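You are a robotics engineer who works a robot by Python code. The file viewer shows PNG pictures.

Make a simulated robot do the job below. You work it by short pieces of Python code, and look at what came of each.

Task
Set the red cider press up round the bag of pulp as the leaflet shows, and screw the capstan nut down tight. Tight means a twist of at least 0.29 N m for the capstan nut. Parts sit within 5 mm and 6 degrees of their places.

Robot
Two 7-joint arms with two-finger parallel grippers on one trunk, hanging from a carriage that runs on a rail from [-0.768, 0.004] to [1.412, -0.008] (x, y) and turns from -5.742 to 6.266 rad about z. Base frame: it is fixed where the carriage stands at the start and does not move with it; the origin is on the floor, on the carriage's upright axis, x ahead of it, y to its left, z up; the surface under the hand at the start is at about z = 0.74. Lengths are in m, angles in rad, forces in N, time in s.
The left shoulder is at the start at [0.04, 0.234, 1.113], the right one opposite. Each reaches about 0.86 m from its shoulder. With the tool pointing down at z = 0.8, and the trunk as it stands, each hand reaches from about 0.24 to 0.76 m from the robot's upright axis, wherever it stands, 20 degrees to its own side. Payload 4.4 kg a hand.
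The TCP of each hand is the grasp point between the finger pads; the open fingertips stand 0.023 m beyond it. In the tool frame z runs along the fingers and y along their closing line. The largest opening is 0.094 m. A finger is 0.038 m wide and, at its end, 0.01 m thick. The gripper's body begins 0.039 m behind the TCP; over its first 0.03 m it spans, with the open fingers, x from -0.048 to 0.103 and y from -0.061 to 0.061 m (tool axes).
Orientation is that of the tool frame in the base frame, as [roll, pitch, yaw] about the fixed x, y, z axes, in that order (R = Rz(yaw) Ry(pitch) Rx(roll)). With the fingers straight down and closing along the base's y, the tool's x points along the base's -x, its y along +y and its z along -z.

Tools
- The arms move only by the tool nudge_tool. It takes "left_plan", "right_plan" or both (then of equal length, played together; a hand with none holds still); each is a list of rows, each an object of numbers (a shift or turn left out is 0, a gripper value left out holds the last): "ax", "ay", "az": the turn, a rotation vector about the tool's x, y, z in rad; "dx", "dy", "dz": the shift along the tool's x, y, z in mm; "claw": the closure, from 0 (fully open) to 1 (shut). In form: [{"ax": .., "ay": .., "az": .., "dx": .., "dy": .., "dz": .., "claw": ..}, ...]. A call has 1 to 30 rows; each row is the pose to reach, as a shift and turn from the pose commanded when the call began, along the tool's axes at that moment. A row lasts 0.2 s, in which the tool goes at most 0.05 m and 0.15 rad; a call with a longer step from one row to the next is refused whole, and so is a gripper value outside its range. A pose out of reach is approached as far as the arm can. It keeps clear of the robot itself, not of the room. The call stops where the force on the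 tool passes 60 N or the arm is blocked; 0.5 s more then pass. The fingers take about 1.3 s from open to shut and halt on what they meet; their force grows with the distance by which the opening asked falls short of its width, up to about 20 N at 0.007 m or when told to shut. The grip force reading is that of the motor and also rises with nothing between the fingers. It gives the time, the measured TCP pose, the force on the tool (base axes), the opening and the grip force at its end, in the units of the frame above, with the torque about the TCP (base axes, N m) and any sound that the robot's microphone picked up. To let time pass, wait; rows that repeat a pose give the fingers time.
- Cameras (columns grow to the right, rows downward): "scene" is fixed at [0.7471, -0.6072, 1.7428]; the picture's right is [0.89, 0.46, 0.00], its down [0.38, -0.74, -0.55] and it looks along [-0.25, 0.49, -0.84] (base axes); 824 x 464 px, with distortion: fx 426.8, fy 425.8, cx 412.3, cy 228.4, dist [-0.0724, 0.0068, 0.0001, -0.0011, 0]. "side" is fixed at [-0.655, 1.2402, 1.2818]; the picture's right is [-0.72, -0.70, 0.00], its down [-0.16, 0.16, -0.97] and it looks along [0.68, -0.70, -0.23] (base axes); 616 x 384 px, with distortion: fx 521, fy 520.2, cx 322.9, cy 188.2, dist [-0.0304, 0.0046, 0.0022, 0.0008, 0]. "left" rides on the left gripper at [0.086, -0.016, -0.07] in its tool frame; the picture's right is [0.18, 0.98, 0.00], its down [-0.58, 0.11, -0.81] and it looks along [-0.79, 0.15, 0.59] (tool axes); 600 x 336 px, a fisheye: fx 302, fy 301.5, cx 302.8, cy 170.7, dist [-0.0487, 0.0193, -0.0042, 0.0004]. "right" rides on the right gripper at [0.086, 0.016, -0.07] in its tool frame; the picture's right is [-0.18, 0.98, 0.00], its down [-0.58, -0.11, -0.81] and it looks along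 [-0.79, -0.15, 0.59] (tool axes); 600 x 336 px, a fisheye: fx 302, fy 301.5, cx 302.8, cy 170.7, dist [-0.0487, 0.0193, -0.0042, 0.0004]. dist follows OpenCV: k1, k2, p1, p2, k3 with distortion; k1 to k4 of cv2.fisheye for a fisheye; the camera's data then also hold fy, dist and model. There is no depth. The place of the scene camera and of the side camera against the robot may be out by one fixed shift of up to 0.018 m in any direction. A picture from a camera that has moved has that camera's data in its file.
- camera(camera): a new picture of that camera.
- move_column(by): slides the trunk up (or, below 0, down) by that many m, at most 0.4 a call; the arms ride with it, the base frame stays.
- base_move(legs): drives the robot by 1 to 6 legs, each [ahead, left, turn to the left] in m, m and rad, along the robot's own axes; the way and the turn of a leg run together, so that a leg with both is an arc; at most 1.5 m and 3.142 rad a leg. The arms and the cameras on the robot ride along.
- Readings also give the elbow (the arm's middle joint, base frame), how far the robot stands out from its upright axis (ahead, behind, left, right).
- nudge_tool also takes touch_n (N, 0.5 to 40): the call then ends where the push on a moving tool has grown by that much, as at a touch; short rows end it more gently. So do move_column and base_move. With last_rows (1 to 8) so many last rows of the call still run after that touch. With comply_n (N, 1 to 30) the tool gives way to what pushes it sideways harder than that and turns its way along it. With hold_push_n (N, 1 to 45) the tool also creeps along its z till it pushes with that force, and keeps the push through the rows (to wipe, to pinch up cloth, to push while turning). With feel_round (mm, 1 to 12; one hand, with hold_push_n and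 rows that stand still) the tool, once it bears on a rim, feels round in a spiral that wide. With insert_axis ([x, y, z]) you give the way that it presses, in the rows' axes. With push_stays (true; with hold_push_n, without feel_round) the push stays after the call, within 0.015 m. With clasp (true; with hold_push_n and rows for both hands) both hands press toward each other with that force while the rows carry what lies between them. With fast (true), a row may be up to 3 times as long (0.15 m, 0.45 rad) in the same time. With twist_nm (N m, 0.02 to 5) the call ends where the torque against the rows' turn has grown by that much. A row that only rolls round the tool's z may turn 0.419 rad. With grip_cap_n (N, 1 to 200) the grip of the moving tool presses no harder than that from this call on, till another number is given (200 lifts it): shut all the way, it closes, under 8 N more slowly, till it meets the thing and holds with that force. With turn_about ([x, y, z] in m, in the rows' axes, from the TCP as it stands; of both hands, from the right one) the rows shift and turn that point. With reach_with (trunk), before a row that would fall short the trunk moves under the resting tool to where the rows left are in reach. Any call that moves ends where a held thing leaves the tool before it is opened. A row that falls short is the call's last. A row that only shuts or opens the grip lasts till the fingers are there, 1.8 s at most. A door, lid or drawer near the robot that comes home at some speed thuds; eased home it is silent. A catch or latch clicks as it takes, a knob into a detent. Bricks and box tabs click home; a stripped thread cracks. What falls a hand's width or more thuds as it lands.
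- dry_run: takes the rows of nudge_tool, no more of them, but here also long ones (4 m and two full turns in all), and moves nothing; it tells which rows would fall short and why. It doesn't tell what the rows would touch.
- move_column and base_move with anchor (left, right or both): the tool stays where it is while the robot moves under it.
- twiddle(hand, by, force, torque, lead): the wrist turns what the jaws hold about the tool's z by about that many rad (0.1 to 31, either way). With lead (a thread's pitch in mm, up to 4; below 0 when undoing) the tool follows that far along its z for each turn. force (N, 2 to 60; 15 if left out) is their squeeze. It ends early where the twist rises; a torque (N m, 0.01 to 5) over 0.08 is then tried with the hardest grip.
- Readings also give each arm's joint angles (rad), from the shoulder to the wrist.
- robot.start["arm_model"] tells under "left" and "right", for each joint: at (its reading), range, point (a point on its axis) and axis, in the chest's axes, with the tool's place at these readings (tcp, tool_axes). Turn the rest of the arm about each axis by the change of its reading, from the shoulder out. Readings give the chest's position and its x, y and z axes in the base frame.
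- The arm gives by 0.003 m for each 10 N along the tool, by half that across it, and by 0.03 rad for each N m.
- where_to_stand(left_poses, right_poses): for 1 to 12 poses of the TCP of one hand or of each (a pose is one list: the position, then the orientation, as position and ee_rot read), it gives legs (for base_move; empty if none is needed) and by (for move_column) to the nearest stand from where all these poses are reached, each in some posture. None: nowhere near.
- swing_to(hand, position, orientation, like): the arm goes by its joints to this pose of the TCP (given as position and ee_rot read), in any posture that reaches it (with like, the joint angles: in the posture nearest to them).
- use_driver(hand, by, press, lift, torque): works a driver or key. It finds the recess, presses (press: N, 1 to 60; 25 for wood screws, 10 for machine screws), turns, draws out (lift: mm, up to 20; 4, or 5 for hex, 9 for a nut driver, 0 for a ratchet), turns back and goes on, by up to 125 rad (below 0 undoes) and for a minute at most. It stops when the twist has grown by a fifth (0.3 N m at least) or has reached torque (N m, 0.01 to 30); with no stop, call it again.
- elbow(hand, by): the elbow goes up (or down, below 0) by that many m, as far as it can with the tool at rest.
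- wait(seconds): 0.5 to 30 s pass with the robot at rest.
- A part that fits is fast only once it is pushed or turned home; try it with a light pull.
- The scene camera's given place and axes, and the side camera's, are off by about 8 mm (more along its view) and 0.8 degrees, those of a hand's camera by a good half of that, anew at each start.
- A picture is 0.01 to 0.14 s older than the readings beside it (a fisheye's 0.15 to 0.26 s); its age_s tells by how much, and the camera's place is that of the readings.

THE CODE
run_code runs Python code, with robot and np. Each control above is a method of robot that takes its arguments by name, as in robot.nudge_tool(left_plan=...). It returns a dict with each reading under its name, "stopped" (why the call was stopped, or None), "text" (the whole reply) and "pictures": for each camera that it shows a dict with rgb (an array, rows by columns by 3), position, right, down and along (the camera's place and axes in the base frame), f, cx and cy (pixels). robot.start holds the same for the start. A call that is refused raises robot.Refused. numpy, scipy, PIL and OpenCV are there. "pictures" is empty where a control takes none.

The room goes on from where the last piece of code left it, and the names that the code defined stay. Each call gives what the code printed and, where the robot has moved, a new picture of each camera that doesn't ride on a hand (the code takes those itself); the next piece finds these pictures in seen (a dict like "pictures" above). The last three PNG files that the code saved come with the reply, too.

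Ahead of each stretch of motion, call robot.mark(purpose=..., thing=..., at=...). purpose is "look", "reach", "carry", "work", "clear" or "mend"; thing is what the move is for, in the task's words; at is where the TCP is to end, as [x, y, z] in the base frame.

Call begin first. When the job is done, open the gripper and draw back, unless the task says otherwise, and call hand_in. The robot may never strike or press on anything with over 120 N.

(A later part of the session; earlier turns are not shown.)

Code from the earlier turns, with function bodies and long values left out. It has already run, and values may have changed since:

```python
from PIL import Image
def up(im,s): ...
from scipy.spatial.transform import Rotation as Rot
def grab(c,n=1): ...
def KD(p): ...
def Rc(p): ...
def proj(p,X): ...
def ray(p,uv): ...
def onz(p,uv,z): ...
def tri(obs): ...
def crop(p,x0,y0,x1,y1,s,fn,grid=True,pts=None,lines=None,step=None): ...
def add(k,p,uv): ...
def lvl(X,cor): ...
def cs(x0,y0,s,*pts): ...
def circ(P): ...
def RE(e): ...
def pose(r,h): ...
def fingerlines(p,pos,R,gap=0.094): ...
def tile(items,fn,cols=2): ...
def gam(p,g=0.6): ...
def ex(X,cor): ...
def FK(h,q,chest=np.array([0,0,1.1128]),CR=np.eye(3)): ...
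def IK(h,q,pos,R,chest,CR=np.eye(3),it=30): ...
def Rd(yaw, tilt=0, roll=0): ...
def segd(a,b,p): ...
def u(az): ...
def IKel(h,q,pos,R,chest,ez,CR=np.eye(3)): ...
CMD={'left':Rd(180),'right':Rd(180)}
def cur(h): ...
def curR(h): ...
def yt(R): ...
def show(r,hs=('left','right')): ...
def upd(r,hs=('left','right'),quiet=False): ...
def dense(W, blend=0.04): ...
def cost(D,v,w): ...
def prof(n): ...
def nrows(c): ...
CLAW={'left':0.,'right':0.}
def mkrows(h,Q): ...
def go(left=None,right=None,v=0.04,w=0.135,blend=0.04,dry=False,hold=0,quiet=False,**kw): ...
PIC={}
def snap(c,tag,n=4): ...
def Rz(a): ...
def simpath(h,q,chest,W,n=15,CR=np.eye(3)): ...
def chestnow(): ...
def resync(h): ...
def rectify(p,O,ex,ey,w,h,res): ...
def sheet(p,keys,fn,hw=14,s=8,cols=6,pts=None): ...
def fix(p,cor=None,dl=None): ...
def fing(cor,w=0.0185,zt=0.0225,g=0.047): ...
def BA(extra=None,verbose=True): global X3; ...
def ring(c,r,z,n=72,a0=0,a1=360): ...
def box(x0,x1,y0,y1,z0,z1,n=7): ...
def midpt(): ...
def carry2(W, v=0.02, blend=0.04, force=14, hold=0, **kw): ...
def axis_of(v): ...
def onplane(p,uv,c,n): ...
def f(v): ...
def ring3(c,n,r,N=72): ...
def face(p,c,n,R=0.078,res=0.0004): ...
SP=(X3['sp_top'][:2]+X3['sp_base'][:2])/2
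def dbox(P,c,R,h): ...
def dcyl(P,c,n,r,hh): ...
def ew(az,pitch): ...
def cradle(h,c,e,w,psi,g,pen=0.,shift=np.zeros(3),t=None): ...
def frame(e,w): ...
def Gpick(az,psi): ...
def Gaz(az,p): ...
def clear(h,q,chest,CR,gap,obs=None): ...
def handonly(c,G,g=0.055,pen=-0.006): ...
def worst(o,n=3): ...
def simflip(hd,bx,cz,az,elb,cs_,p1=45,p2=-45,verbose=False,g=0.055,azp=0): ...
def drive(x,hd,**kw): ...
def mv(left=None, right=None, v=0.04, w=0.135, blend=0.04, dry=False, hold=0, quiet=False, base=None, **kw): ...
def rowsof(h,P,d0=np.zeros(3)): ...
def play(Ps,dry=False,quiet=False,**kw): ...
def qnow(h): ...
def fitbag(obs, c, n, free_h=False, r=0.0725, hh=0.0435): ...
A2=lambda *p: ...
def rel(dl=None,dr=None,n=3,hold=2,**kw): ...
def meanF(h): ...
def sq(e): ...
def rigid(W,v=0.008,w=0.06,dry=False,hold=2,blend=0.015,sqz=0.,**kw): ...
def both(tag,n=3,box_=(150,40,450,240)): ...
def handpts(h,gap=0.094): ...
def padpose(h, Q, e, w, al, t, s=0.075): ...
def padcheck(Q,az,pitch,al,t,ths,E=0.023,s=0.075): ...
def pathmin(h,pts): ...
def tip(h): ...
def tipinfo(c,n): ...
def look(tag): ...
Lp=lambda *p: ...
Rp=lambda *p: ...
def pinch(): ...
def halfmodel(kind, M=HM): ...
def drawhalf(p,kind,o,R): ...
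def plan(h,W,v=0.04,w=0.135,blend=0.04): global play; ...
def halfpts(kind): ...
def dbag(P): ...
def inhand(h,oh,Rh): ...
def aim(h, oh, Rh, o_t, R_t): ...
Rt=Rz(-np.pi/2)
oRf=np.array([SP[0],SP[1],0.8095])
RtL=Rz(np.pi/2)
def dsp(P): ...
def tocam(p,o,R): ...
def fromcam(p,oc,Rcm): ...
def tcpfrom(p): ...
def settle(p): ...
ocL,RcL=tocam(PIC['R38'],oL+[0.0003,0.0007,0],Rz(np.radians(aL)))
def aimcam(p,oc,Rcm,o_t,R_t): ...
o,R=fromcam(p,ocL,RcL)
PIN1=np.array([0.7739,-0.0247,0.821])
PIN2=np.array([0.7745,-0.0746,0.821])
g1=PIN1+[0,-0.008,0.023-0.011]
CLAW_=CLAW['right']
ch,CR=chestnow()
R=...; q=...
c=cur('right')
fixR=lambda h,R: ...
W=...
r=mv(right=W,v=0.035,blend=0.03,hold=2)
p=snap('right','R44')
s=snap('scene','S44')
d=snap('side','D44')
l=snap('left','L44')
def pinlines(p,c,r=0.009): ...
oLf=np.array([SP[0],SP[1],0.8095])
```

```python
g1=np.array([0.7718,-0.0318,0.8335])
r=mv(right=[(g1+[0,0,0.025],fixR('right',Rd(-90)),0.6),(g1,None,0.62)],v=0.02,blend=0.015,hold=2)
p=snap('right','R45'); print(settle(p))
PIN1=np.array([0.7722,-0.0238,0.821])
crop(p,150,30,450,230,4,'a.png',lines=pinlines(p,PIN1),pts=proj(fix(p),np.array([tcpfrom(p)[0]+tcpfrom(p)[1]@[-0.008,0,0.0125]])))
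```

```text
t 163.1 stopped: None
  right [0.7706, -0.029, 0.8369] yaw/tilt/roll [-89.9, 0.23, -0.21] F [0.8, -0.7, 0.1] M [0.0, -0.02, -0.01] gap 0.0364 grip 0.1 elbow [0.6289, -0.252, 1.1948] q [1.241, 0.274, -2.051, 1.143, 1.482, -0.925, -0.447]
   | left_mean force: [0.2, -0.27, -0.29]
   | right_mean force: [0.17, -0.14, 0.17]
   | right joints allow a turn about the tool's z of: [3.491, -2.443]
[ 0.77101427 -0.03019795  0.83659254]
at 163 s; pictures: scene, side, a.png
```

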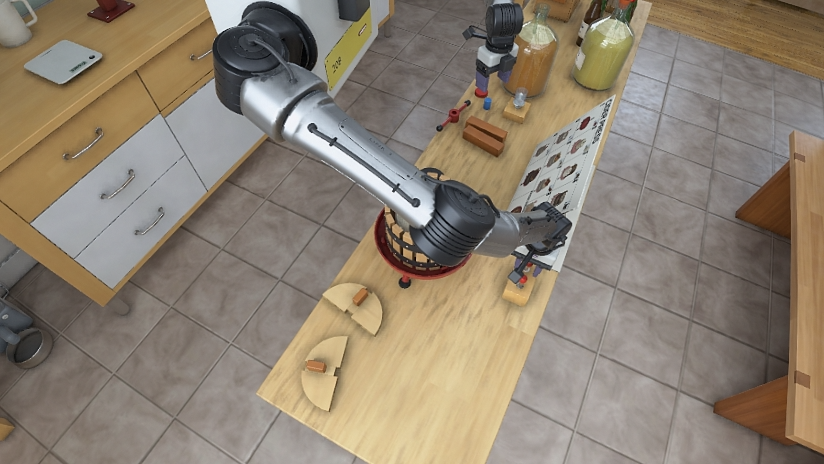

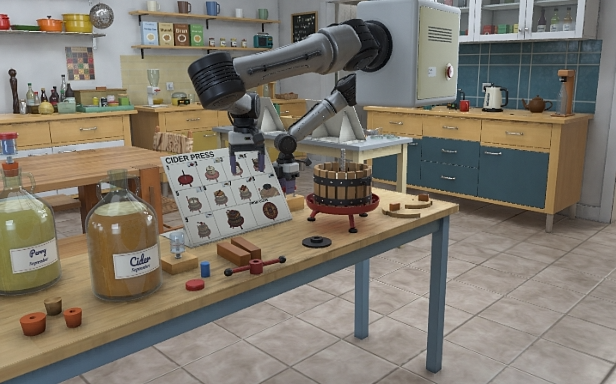

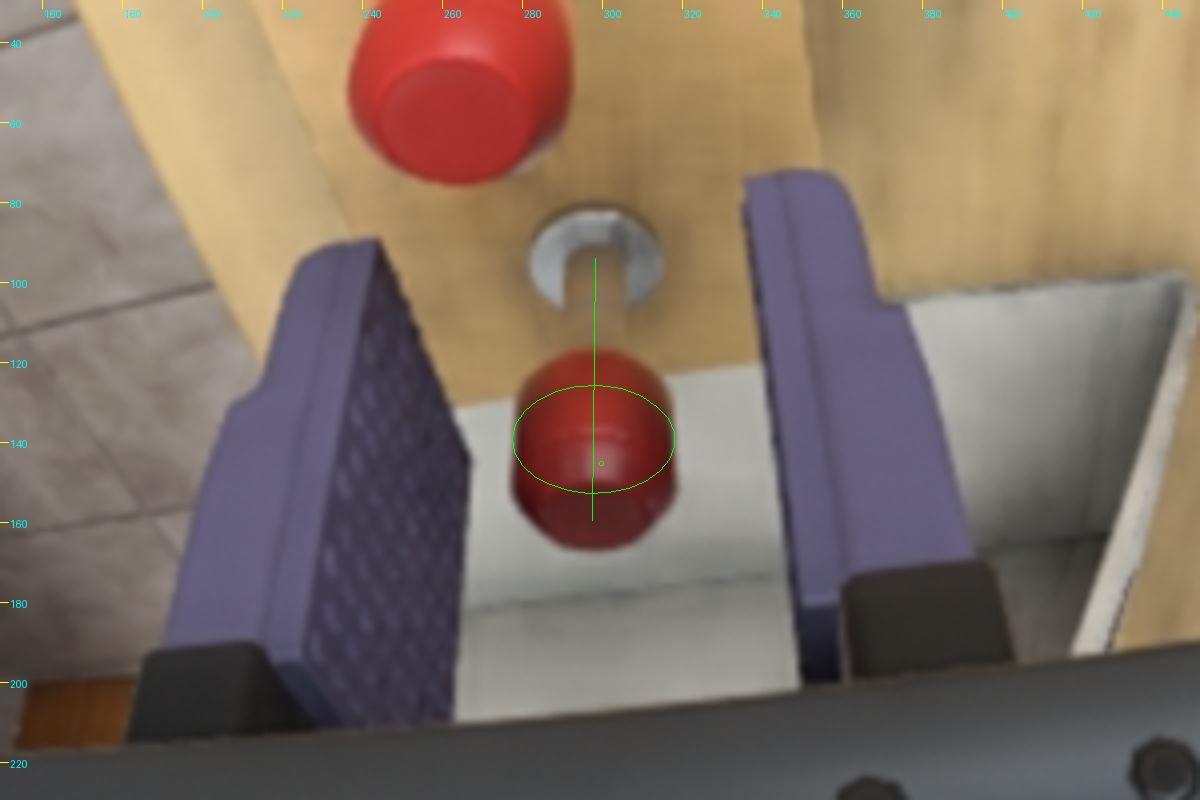

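```python
r=mv(right=[(np.array([0.772,-0.032,0.834]),None,0.7)],v=0.01,quiet=True)
r=mv(right=[(cur('right'),None,1.0)],hold=3)
p=snap('right','R46'); print(settle(p))
GP0=dict(tcp=cur('right'),R=curR('right'))
robot.mark(purpose="carry",thing="first pin",at=[0.6325,-0.0618,0.96])
c=cur('right')
r=mv(right=[(c+[0,0,0.075],None,None)],v=0.02,hold=1)
p2=snap('right','R47'); d=snap('side','D47'); s=snap('scene','S47'); print(settle(p2))
Image.fromarray(np.c_['1,3',p['rgb'][30:230,220:380],p2['rgb'][30:230,220:380]]).resize((1280,800),Image.BICUBIC).save('a.png')
crop(d,265,140,325,215,12,'b.png')
crop(s,490,220,570,310,10,'c.png')
```

```text
t 165.0 stopped: None
  right [0.7701, -0.0319, 0.8322] yaw/tilt/roll [-89.9, 0.23, -0.21] F [0.1, -0.1, -0.6] M [-0.01, -0.01, 0.02] gap 0.0173 grip 19.8 elbow [0.6306, -0.2511, 1.1933] q [1.234, 0.274, -2.049, 1.133, 1.482, -0.922, -0.456]
   | left_mean force: [-0.11, 0.11, 0.06]
   | right_mean force: [-0.1, -0.18, 0.08]
   | right joints allow a turn about the tool's z of: [3.491, -2.443]
[ 0.77104563 -0.03231735  0.8323365 ]
t 166.6 stopped: None
  right [0.7704, -0.0316, 0.9089] yaw/tilt/roll [-89.9, 0.23, -0.21] F [-0.1, 0.6, -0.4] M [0.01, 0.02, -0.01] gap 0.0173 grip 20.0 elbow [0.6441, -0.2764, 1.2449] q [1.377, 0.353, -2.039, 1.344, 1.496, -1.009, -0.368]
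   | right joints allow a turn about the tool's z of: [3.316, -2.618]
[ 0.77123954 -0.03252109  0.90875725]
at 167 s; pictures: scene, side, a.png, b.png, c.png
```

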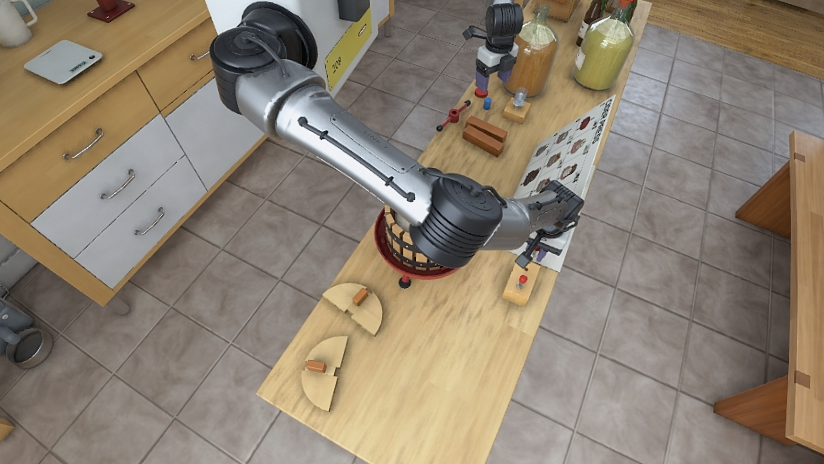

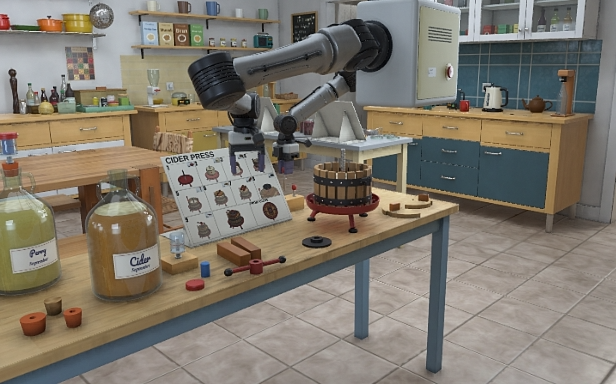

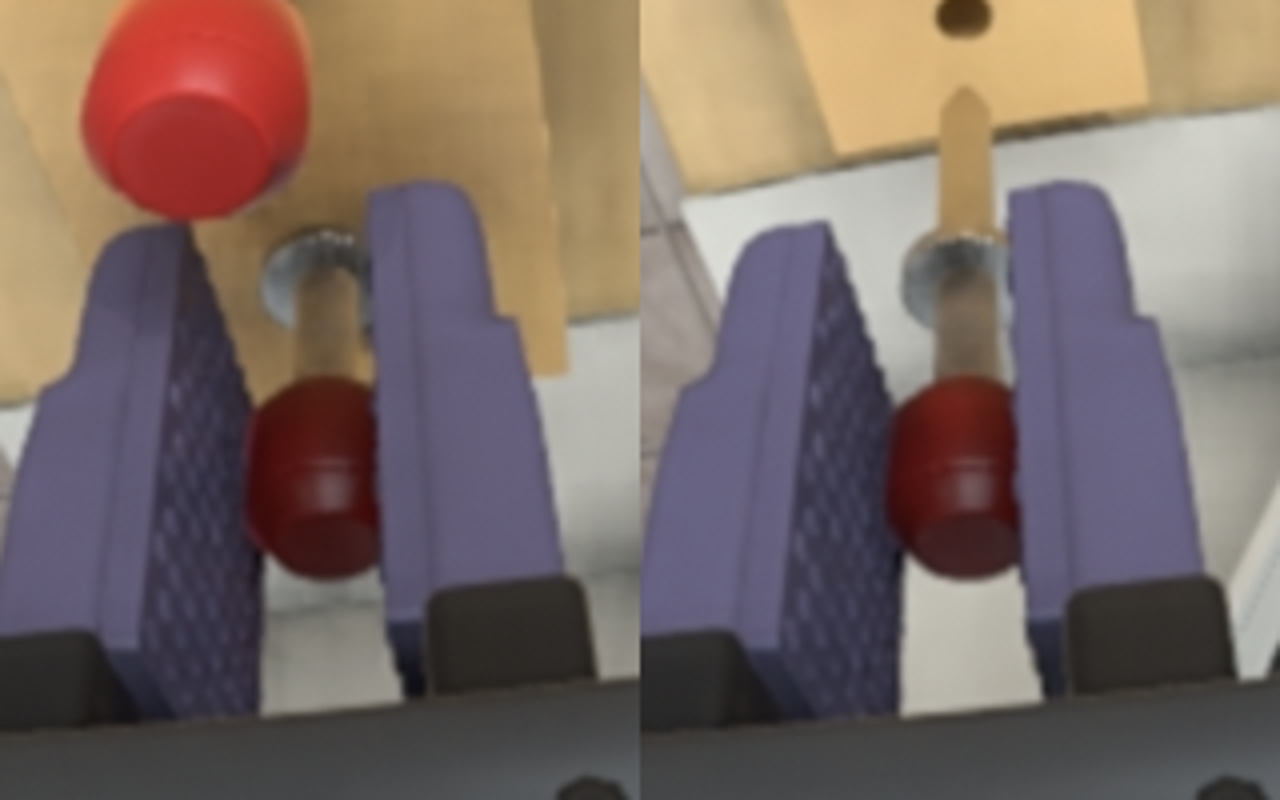

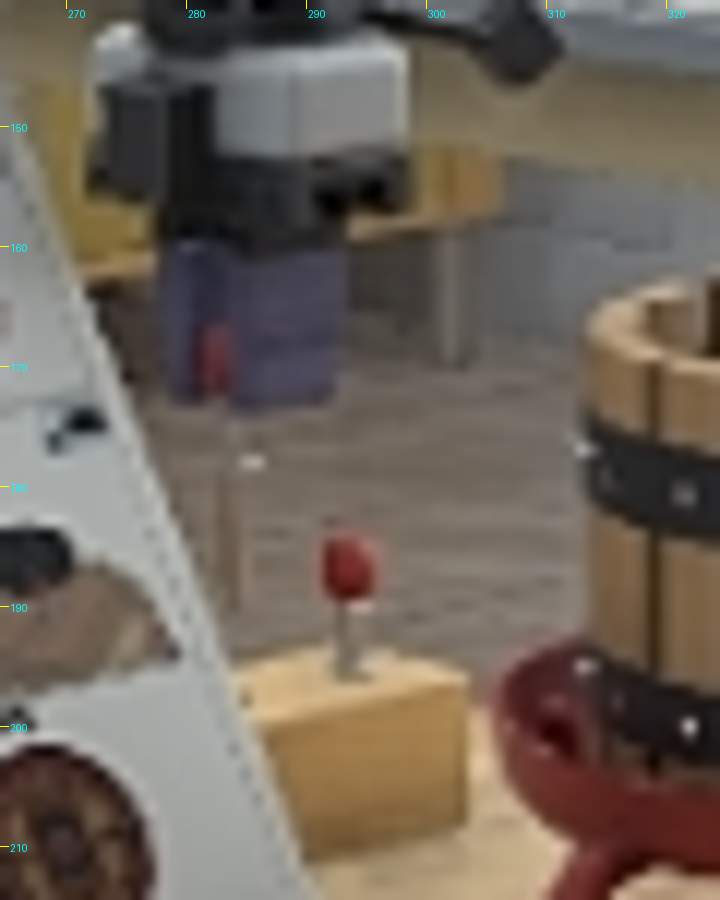

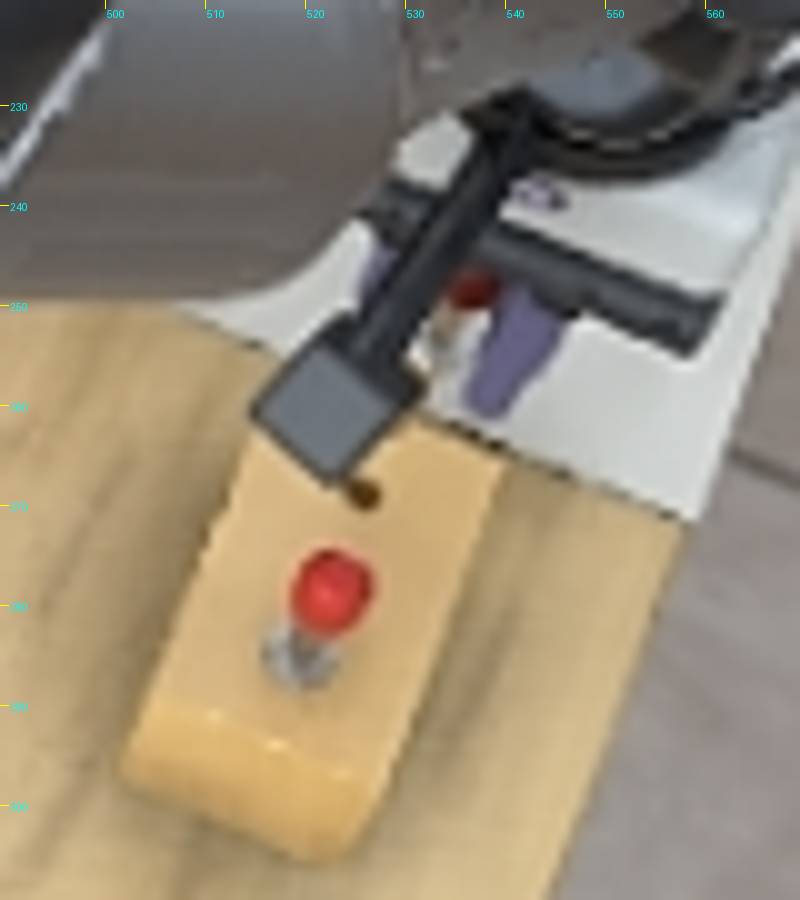

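```python
f=fix(p2); t,Rt_=tcpfrom(p2)
def ray_tool(p,uv):
    f=fix(p); t,R=tcpfrom(p); d=np.array(ray(f,uv)).reshape(-1)[-3:]; return R.T@(f['position']-t), R.T@d
for nm,uv in (('tip',(300.6,51.3)),('collar',(300.6,100)),('head',(300.6,149))):
    o_,d_=ray_tool(p2,uv); s_=(-0.0085-o_[0])/d_[0]; print(nm,(o_+s_*d_).round(4))
print(Rt_.T@(np.array([0.7722,-0.0238,0.821])-GP0['tcp']))
```

```text
tip [-0.0085  0.0002  0.0924]
collar [-0.0085  0.0003  0.0436]
head [-0.0085  0.0003  0.0108]
[-0.00847636 -0.00115362  0.01136727]
at 167 s; pictures: none, as the robot has not moved
```

```python
TIP=np.array([-0.0085,0.0002,0.0924])
E1=np.array([0.5103+0.1135,-0.0622,0.9145]); E2=np.array([0.5103-0.1135,-0.0618,0.9145])
c=cur('right'); Rg=Rd(0)
Ph=E1+[0.002,0,0.016]-Rg@TIP; print(Ph)
W=[(c+[-0.005,-0.01,0.04],None,None),(np.array([0.70,-0.058,1.02]),Rd(-35),None),(Ph+[0.012,0,0.006],fixR('right',Rg),None),(Ph,None,None)]
ch,CR=chestnow(); q=qnow('right'); mn=[]
for Pp,R,cl in plan('right',W,v=0.03,blend=0.02):
    q,e=IK('right',q,Pp,R,ch,CR); print((Pp+R@TIP).round(3),worst(clear('right',q,ch,CR,0.02),2),q.round(2))
rr=mv(right=W,dry=True)
```

```text
[ 0.6343 -0.062   1.0229]
[ 0.77  -0.027  0.826] [('rH-leaflet', 0.019), ('rA-leaflet', 0.047)] [ 1.4   0.36 -2.04  1.37  1.5  -1.02 -0.37]
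[ 0.766 -0.032  0.847] [('rH-leaflet', 0.029), ('rA-leaflet', 0.06)] [ 1.44  0.4  -2.03  1.44  1.5  -1.05 -0.36]
[ 0.755 -0.036  0.866] [('rH-leaflet', 0.04), ('rA-leaflet', 0.078)] [ 1.48  0.43 -2.04  1.52  1.5  -1.06 -0.45]
[ 0.745 -0.039  0.877] [('rH-leaflet', 0.04), ('rA-leaflet', 0.09)] [ 1.5   0.45 -2.04  1.58  1.5  -1.07 -0.54]
[ 0.734 -0.041  0.887] [('rH-leaflet', 0.048), ('rA-leaflet', 0.102)] [ 1.52  0.47 -2.05  1.63  1.49 -1.08 -0.64]
[ 0.724 -0.044  0.897] [('rH-leaflet', 0.063), ('rA-leaflet', 0.114)] [ 1.55  0.48 -2.05  1.68  1.49 -1.08 -0.75]
[ 0.714 -0.047  0.907] [('rH-leaflet', 0.077), ('rA-leaflet', 0.127)] [ 1.57  0.5  -2.06  1.73  1.49 -1.09 -0.85]
[ 0.704 -0.05   0.916] [('rH-leaflet', 0.088), ('rH-spindle', 0.138)] [ 1.59  0.51 -2.06  1.78  1.48 -1.1  -0.95]
[ 0.694 -0.052  0.924] [('rH-leaflet', 0.096), ('rH-spindle', 0.136)] [ 1.61  0.53 -2.06  1.83  1.48 -1.1  -1.05]
[ 0.682 -0.055  0.928] [('rH-leaflet', 0.105), ('rH-spindle', 0.135)] [ 1.63  0.54 -2.07  1.87  1.47 -1.11 -1.15]
[ 0.671 -0.057  0.931] [('rH-leaflet', 0.116), ('rH-spindle', 0.129)] [ 1.64  0.54 -2.08  1.91  1.46 -1.11 -1.25]
[ 0.659 -0.059  0.933] [('rH-spindle', 0.123), ('rH-leaflet', 0.129)] [ 1.65  0.55 -2.09  1.95  1.44 -1.1  -1.34]
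[ 0.647 -0.061  0.935] [('rH-spindle', 0.117), ('rH-leaflet', 0.143)] [ 1.66  0.55 -2.1   2.    1.42 -1.1  -1.43]
[ 0.636 -0.062  0.934] [('rH-spindle', 0.107), ('rA-spindle', 0.145)] [ 1.66  0.55 -2.11  2.03  1.4  -1.1  -1.49]
[ 0.626 -0.062  0.93 ] [('rH-spindle', 0.098), ('rA-spindle', 0.135)] [ 1.65  0.55 -2.12  2.06  1.38 -1.1  -1.47]
15 rows: every row is in reach
at 167 s; pictures: scene, side
```

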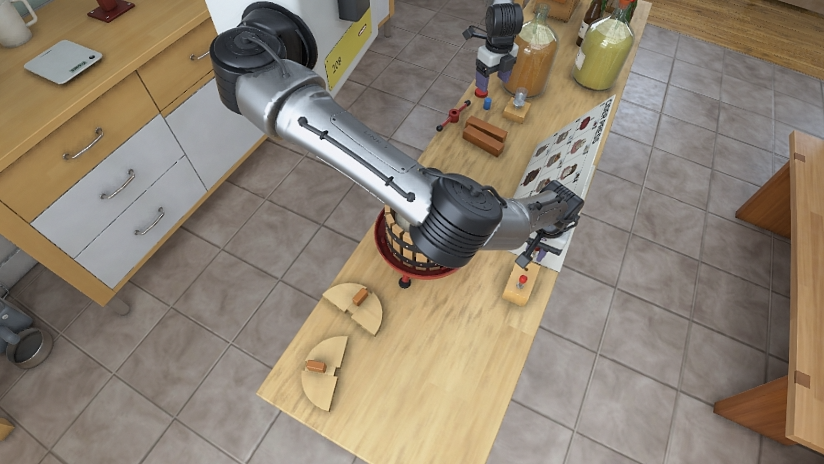

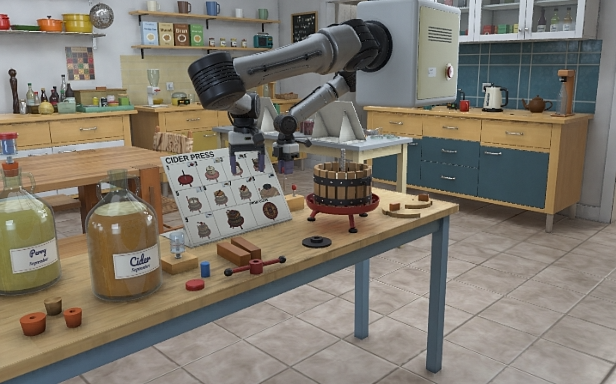

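```python
r=mv(right=W,v=0.03,blend=0.02,hold=2)
p=snap('right','R48'); d=snap('side','D48'); l=snap('left','L48'); s=snap('scene','S48'); print(settle(p))
def tipw(p): t,R=tcpfrom(p); return t+R@TIP
def eyelines(p,E): 
    f=fix(p); return [proj(f,ring(E[:2],rr,E[2],25)) for rr in (0.005,0.010)]
tw=tipw(p); print(tw,tw-E1)
crop(p,240,0,360,110,9,'a.png',lines=eyelines(p,E1),pts=proj(fix(p),np.array([tw,np.r_[tw[:2],E1[2]]])))
crop(l,30,170,130,290,8,'b.png',lines=eyelines(l,E1),pts=proj(fix(l),np.array([tw])))
crop(p,0,0,600,336,2,'c.png',lines=drawhalf(p,'L',oLf,RtL)+drawhalf(p,'R',oRf,Rt))
```

```text
t 170.1 stopped: None
  right [0.6342, -0.0595, 1.0244] yaw/tilt/roll [-0.06, 0.0, -0.32] F [0.3, 0.1, -0.4] M [0.0, -0.03, 0.01] gap 0.0173 grip 19.5 elbow [0.6369, -0.348, 1.3472] q [1.66, 0.541, -2.135, 2.056, 1.384, -1.072, -1.452]
   | left_mean force: [0.26, 0.05, -0.18]
   | right_mean force: [0.25, 0.3, -1.28]
   | right joints allow a turn about the tool's z of: [4.538, -1.571]
[ 0.63453429 -0.06031836  1.02438528]
[ 0.62630733 -0.06068518  0.93197711] [0.00250733 0.00151482 0.01747711]
at 170 s; pictures: scene, side, a.png, b.png, c.png
```

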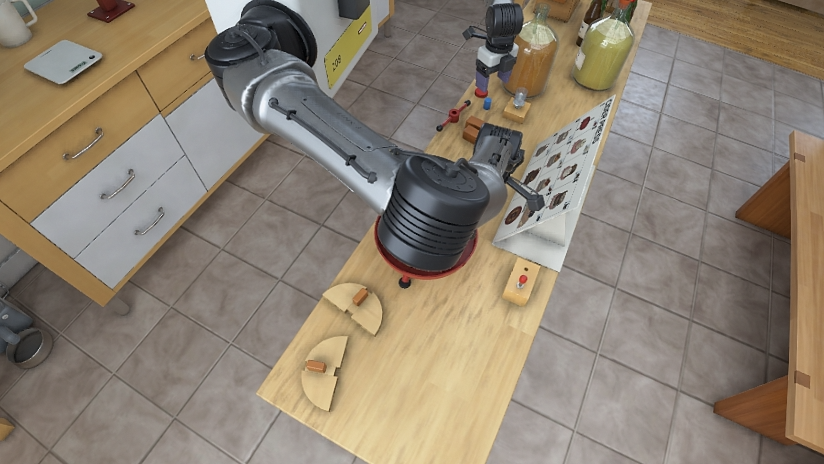

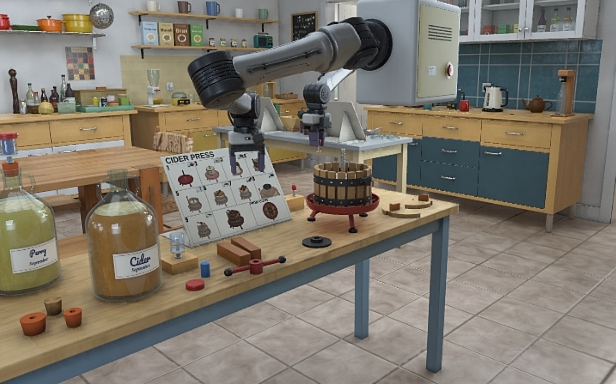

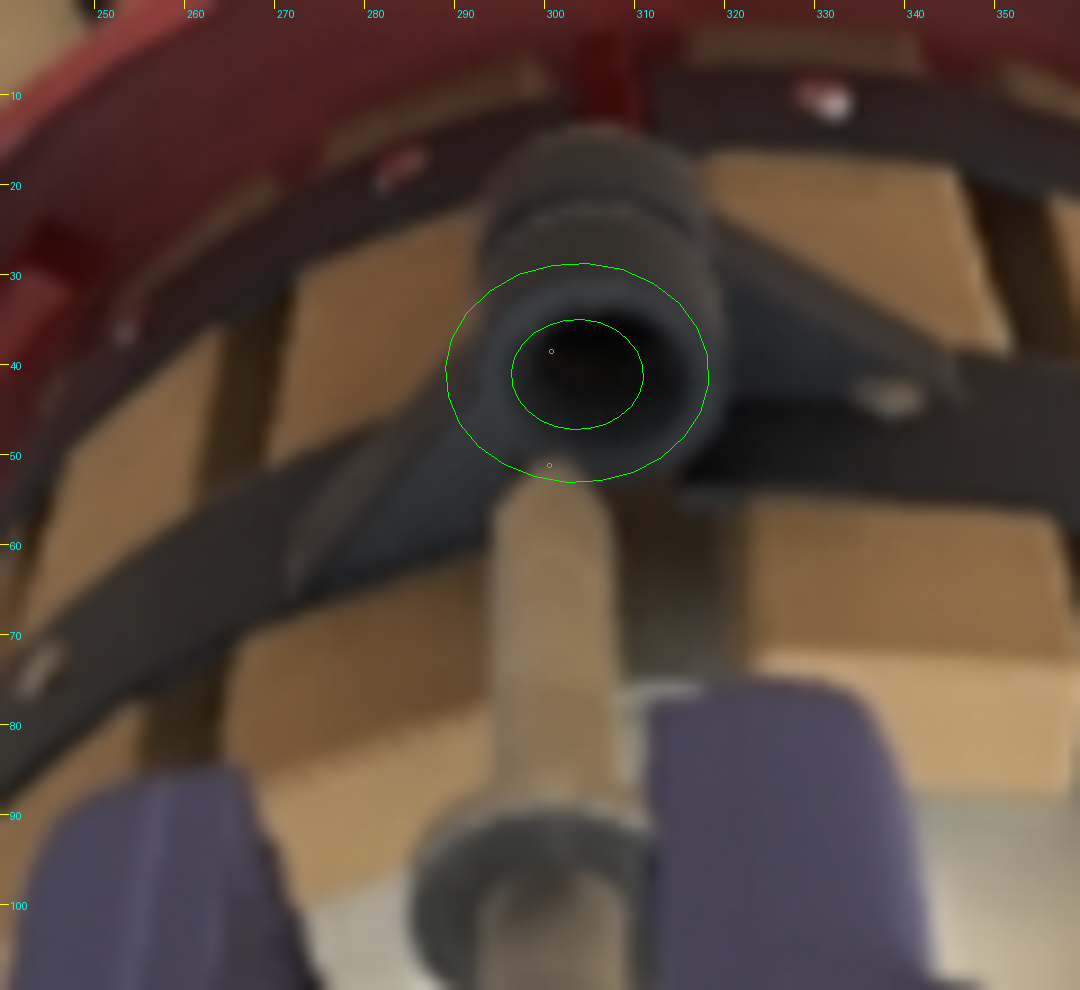

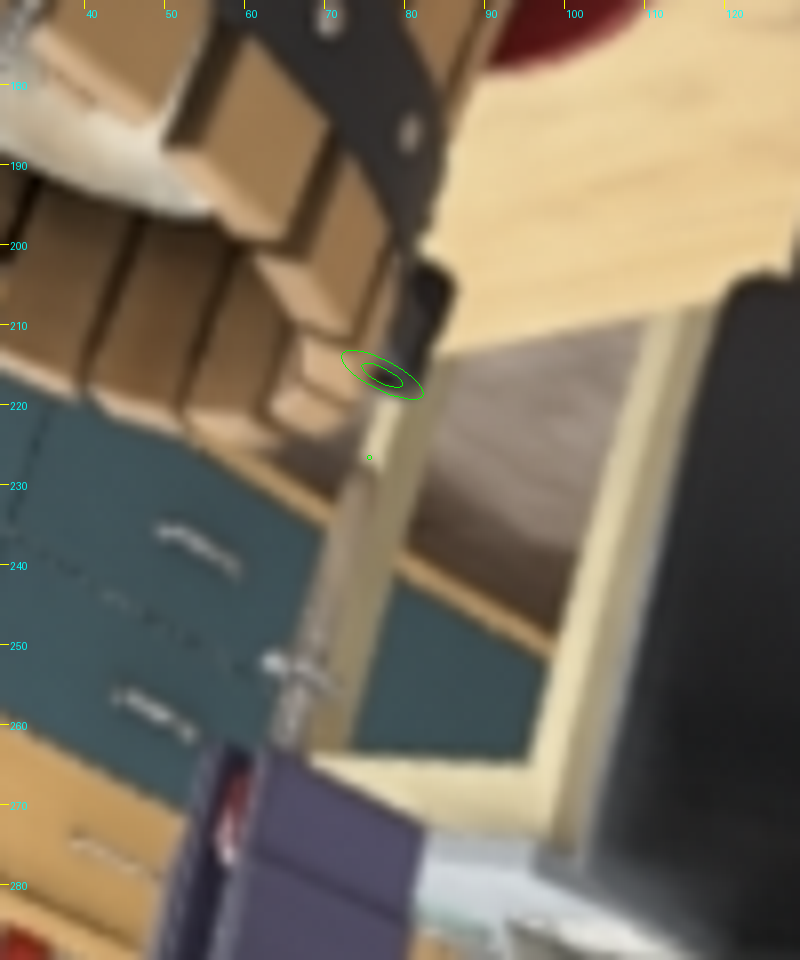

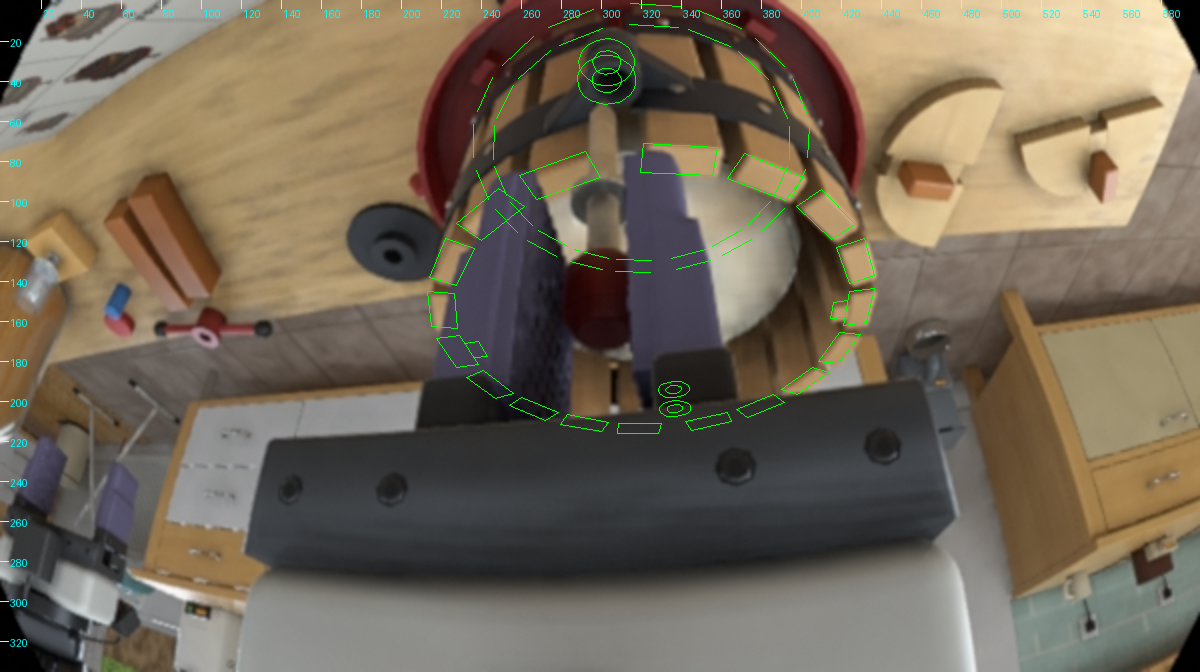

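```python
Ew=onz(fix(p),(306.5,42.0),0.9145)[0]; dlt=Ew-tw; print(Ew,dlt)
c=cur('right')
r=mv(right=[(c+[dlt[0],dlt[1],-0.0145],None,None)],v=0.006,hold=2)
p=snap('right','R49'); l=snap('left','L49'); print(settle(p))
tw=tipw(p); print(tw,tw-Ew)
crop(p,260,10,350,90,11,'a.png',lines=eyelines(p,Ew),pts=proj(fix(p),np.array([tw,np.r_[tw[:2],E1[2]]])))
crop(l,50,190,110,260,12,'b.png',lines=eyelines(l,Ew),pts=proj(fix(l),np.array([tw])))
```

```text
[ 0.6227866 -0.0639886  0.9145   ] [-0.00352073 -0.00330342 -0.01747711]
t 171.3 stopped: None
  right [0.629, -0.0643, 1.008] yaw/tilt/roll [-0.17, -0.0, -0.32] F [-0.3, 0.5, -0.5] M [0.01, 0.01, 0.01] gap 0.0173 grip 19.7 elbow [0.6364, -0.3467, 1.3348] q [1.628, 0.545, -2.15, 2.054, 1.342, -1.058, -1.436]
   | left_mean force: [0.0, -0.03, -0.44]
   | right_mean force: [0.12, -0.23, -0.26]
   | right joints allow a turn about the tool's z of: [4.538, -1.571]
[ 0.62951288 -0.06433566  1.00799604]
[ 0.62163354 -0.0640264   0.91558266] [-1.15306186e-03 -3.77970318e-05  1.08266065e-03]
at 171 s; pictures: scene, side, a.png, b.png
```

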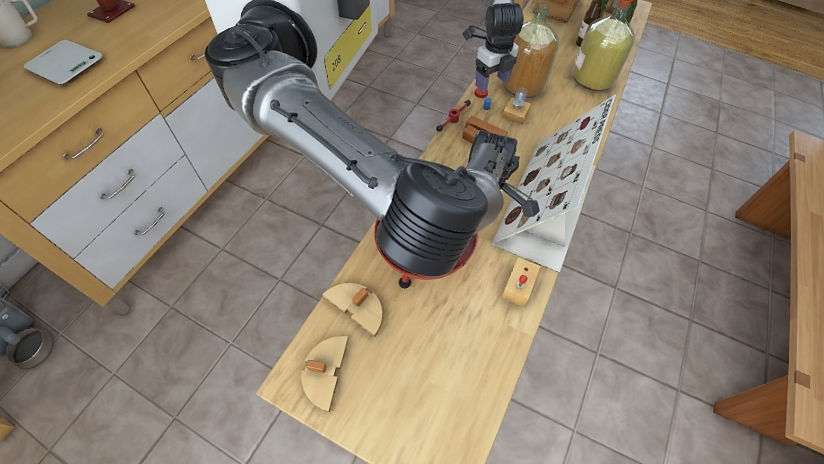

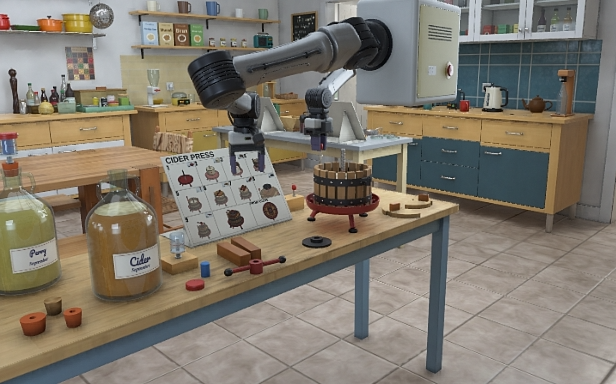

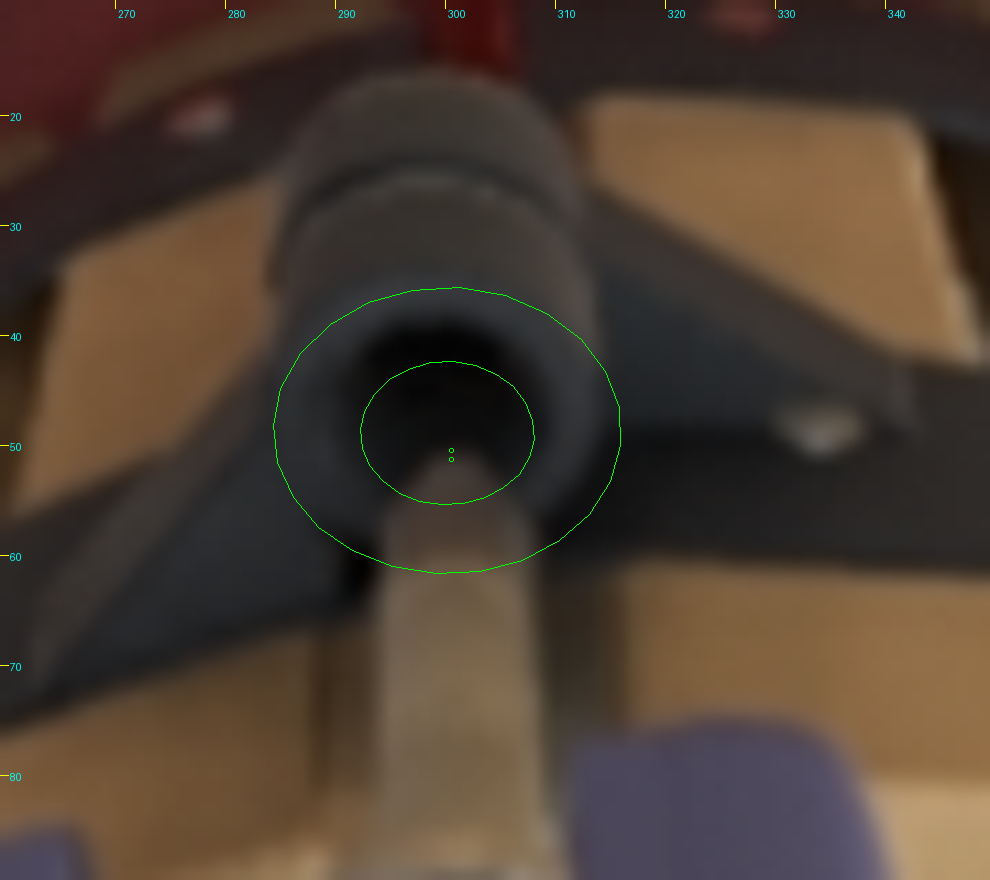

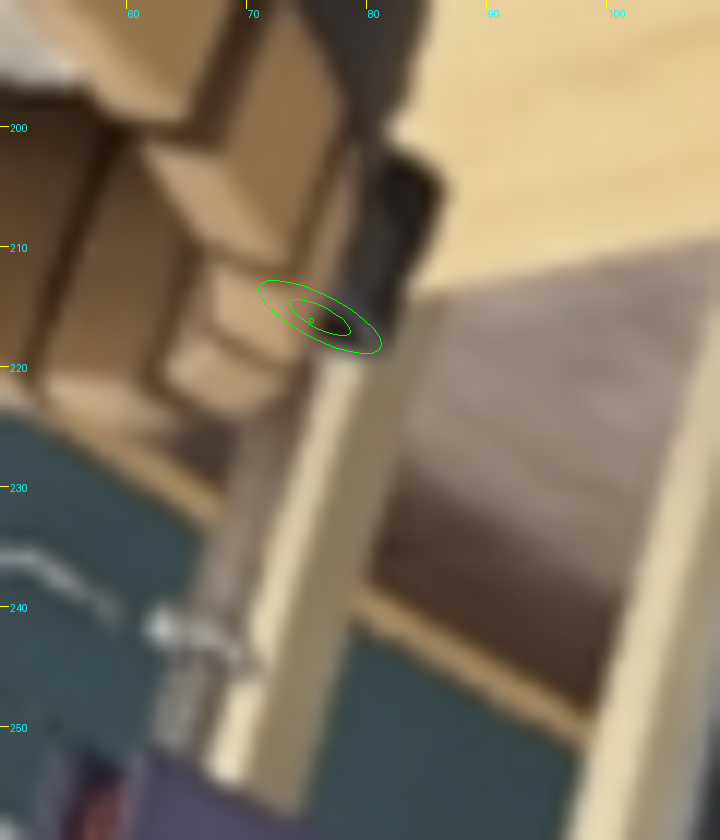

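```python
c=cur('right')
r=mv(right=[(c+[0.0024,0.0004,-0.002],None,None),(c+[0.0024,0.0004,-0.054],None,None)],v=0.005,blend=0.002,touch_n=7)
p=snap('right','R50'); l=snap('left','L50'); print(settle(p))
tw=tipw(p); print(tw,tw-Ew)
crop(p,220,20,380,180,6,'a.png')
crop(l,40,180,120,260,11,'b.png')
```

```text
t 174.4 stopped: stopped in row 13 (right hand): the force on the tool changed by as much as was asked; the commanded pose now lies on the row's line, as far along as the tool got
  right [0.6319, -0.0634, 0.9603] yaw/tilt/roll [-0.17, -0.0, -0.32] F [-1.0, -0.1, 0.6] M [-0.01, 0.02, 0.04] gap 0.0173 grip 19.3 elbow [0.638, -0.3367, 1.303] q [1.532, 0.515, -2.175, 1.97, 1.264, -1.012, -1.44]
   | right joints allow a turn about the tool's z of: [5.061, -1.571]
   | stopped in row 13 (right hand): the force on the tool changed by as much as was asked; the commanded pose now lies on the row's line, as far along as the tool got
[ 0.63238412 -0.0635389   0.96019253]
[ 0.62427991 -0.06327814  0.86769387] [ 0.0014933   0.00071046 -0.04680613]
at 174 s; pictures: scene, side, a.png, b.png
```

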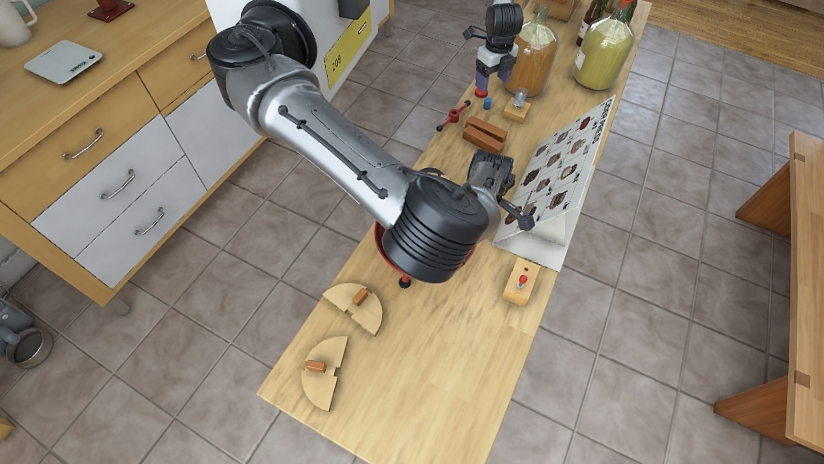

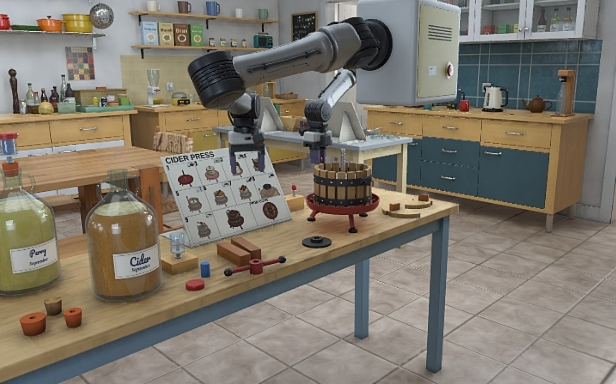

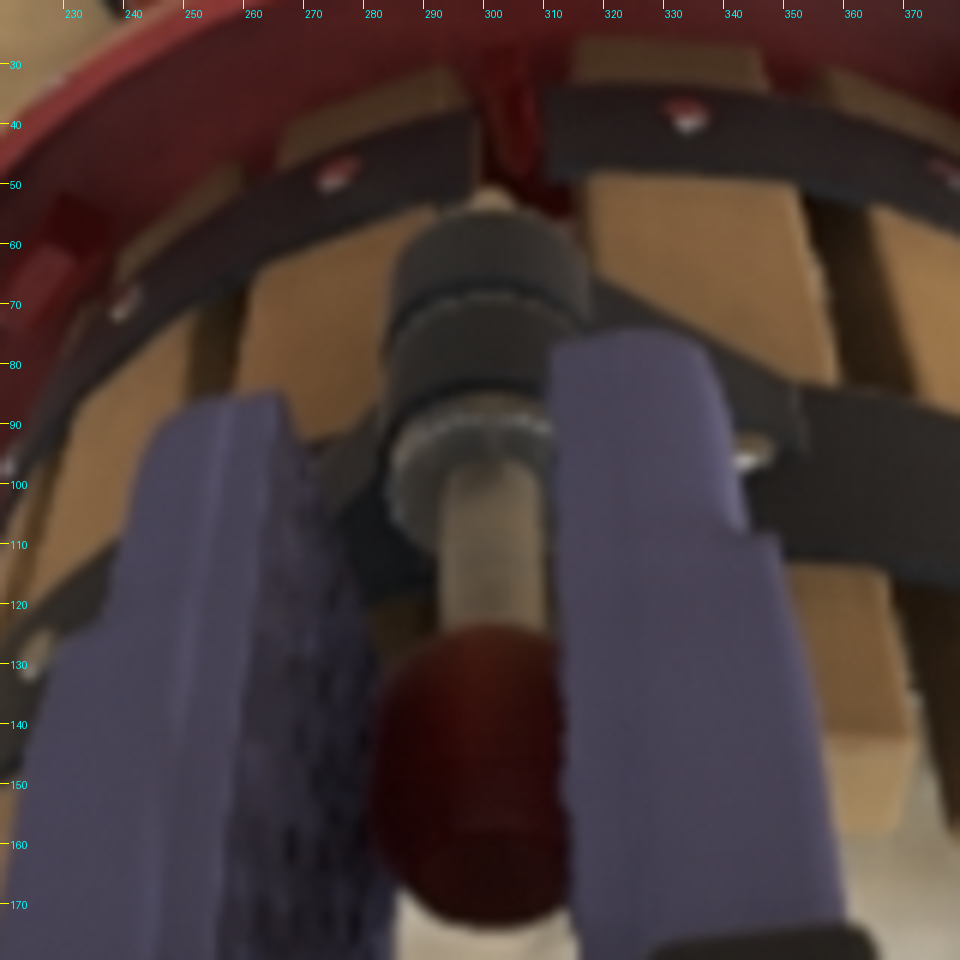

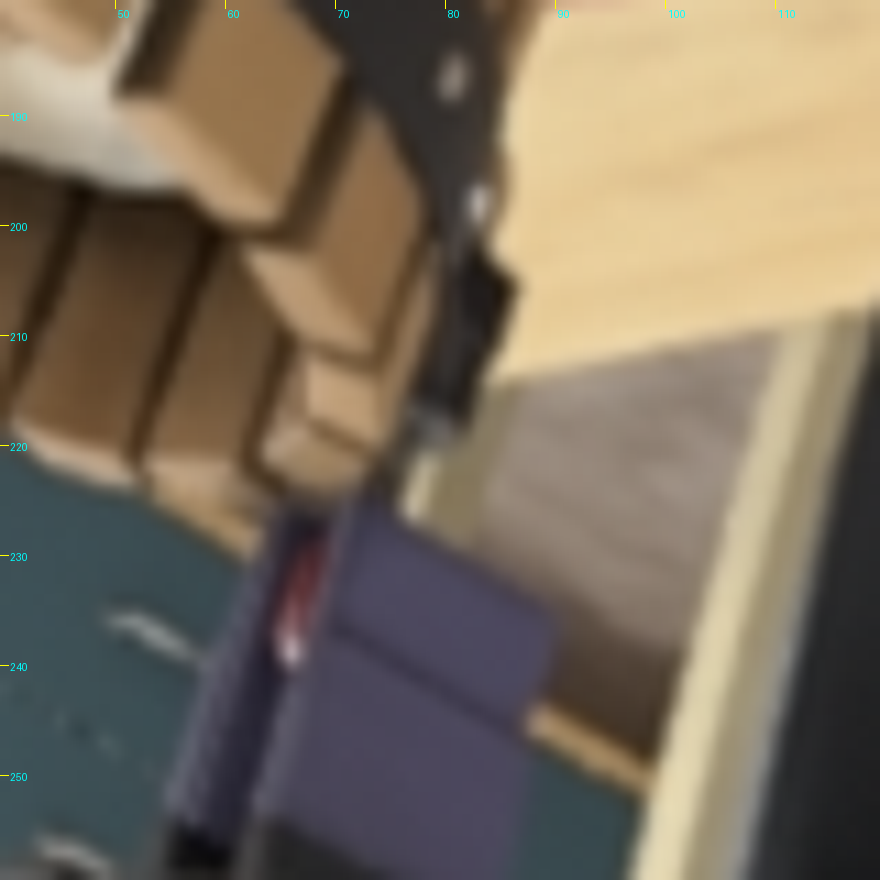

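```python
print(onz(fix(PIC['R45']),(263.7,59.2),0.8325), onz(fix(PIC['R46']),(268.3,67.5),0.8325),onz(fix(PIC['R46']),(301.3,165.5),0.8325))
robot.mark(purpose="clear",thing="first pin",at=[0.635,-0.064,1.0])
r=mv(right=[(cur('right'),None,0.62)],hold=2,quiet=True); print(r['right_finger_gap'])
PIN2=np.array([0.7724,-0.0738,0.821]); g2=PIN2+[0,-0.0085,0.0125]
robot.mark(purpose="reach",thing="second pin",at=[float(x) for x in g2])
c=cur('right')
W=[(c+[0.003,0,0.04],None,None),(g2+[-0.03,0,0.13],Rd(-70),None),(g2+[0,0,0.085],fixR('right',Rd(-90)),None),(g2+[0,0,0.045],None,None)]
r=mv(right=W,v=0.035,blend=0.025,hold=2)
p=snap('right','R51'); s=snap('scene','S51'); print(settle(p))
crop(p,150,0,450,200,4,'a.png',lines=pinlines(p,PIN2))
```

```text
[[ 0.77244106 -0.07504171  0.8325    ]] [[ 0.77135207 -0.07546709  0.8325    ]] [[ 0.77099997 -0.02651037  0.8325    ]]
0.0359
t 179.1 stopped: None
  right [0.7741, -0.0816, 0.8778] yaw/tilt/roll [-89.95, -0.17, 0.32] F [0.4, -0.2, 0.8] M [-0.01, 0.01, 0.03] gap 0.0359 grip 0.0 elbow [0.6301, -0.3076, 1.2286] q [1.311, 0.429, -2.037, 1.314, 1.466, -0.969, -0.452]
   | left_mean force: [-0.22, -0.29, 0.18]
   | right_mean force: [0.03, 0.08, -0.15]
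   | right joints allow a turn about the tool's z of: [3.491, -2.443]
[ 0.77429635 -0.08275385  0.87750419]
at 179 s; pictures: scene, side, a.png
```

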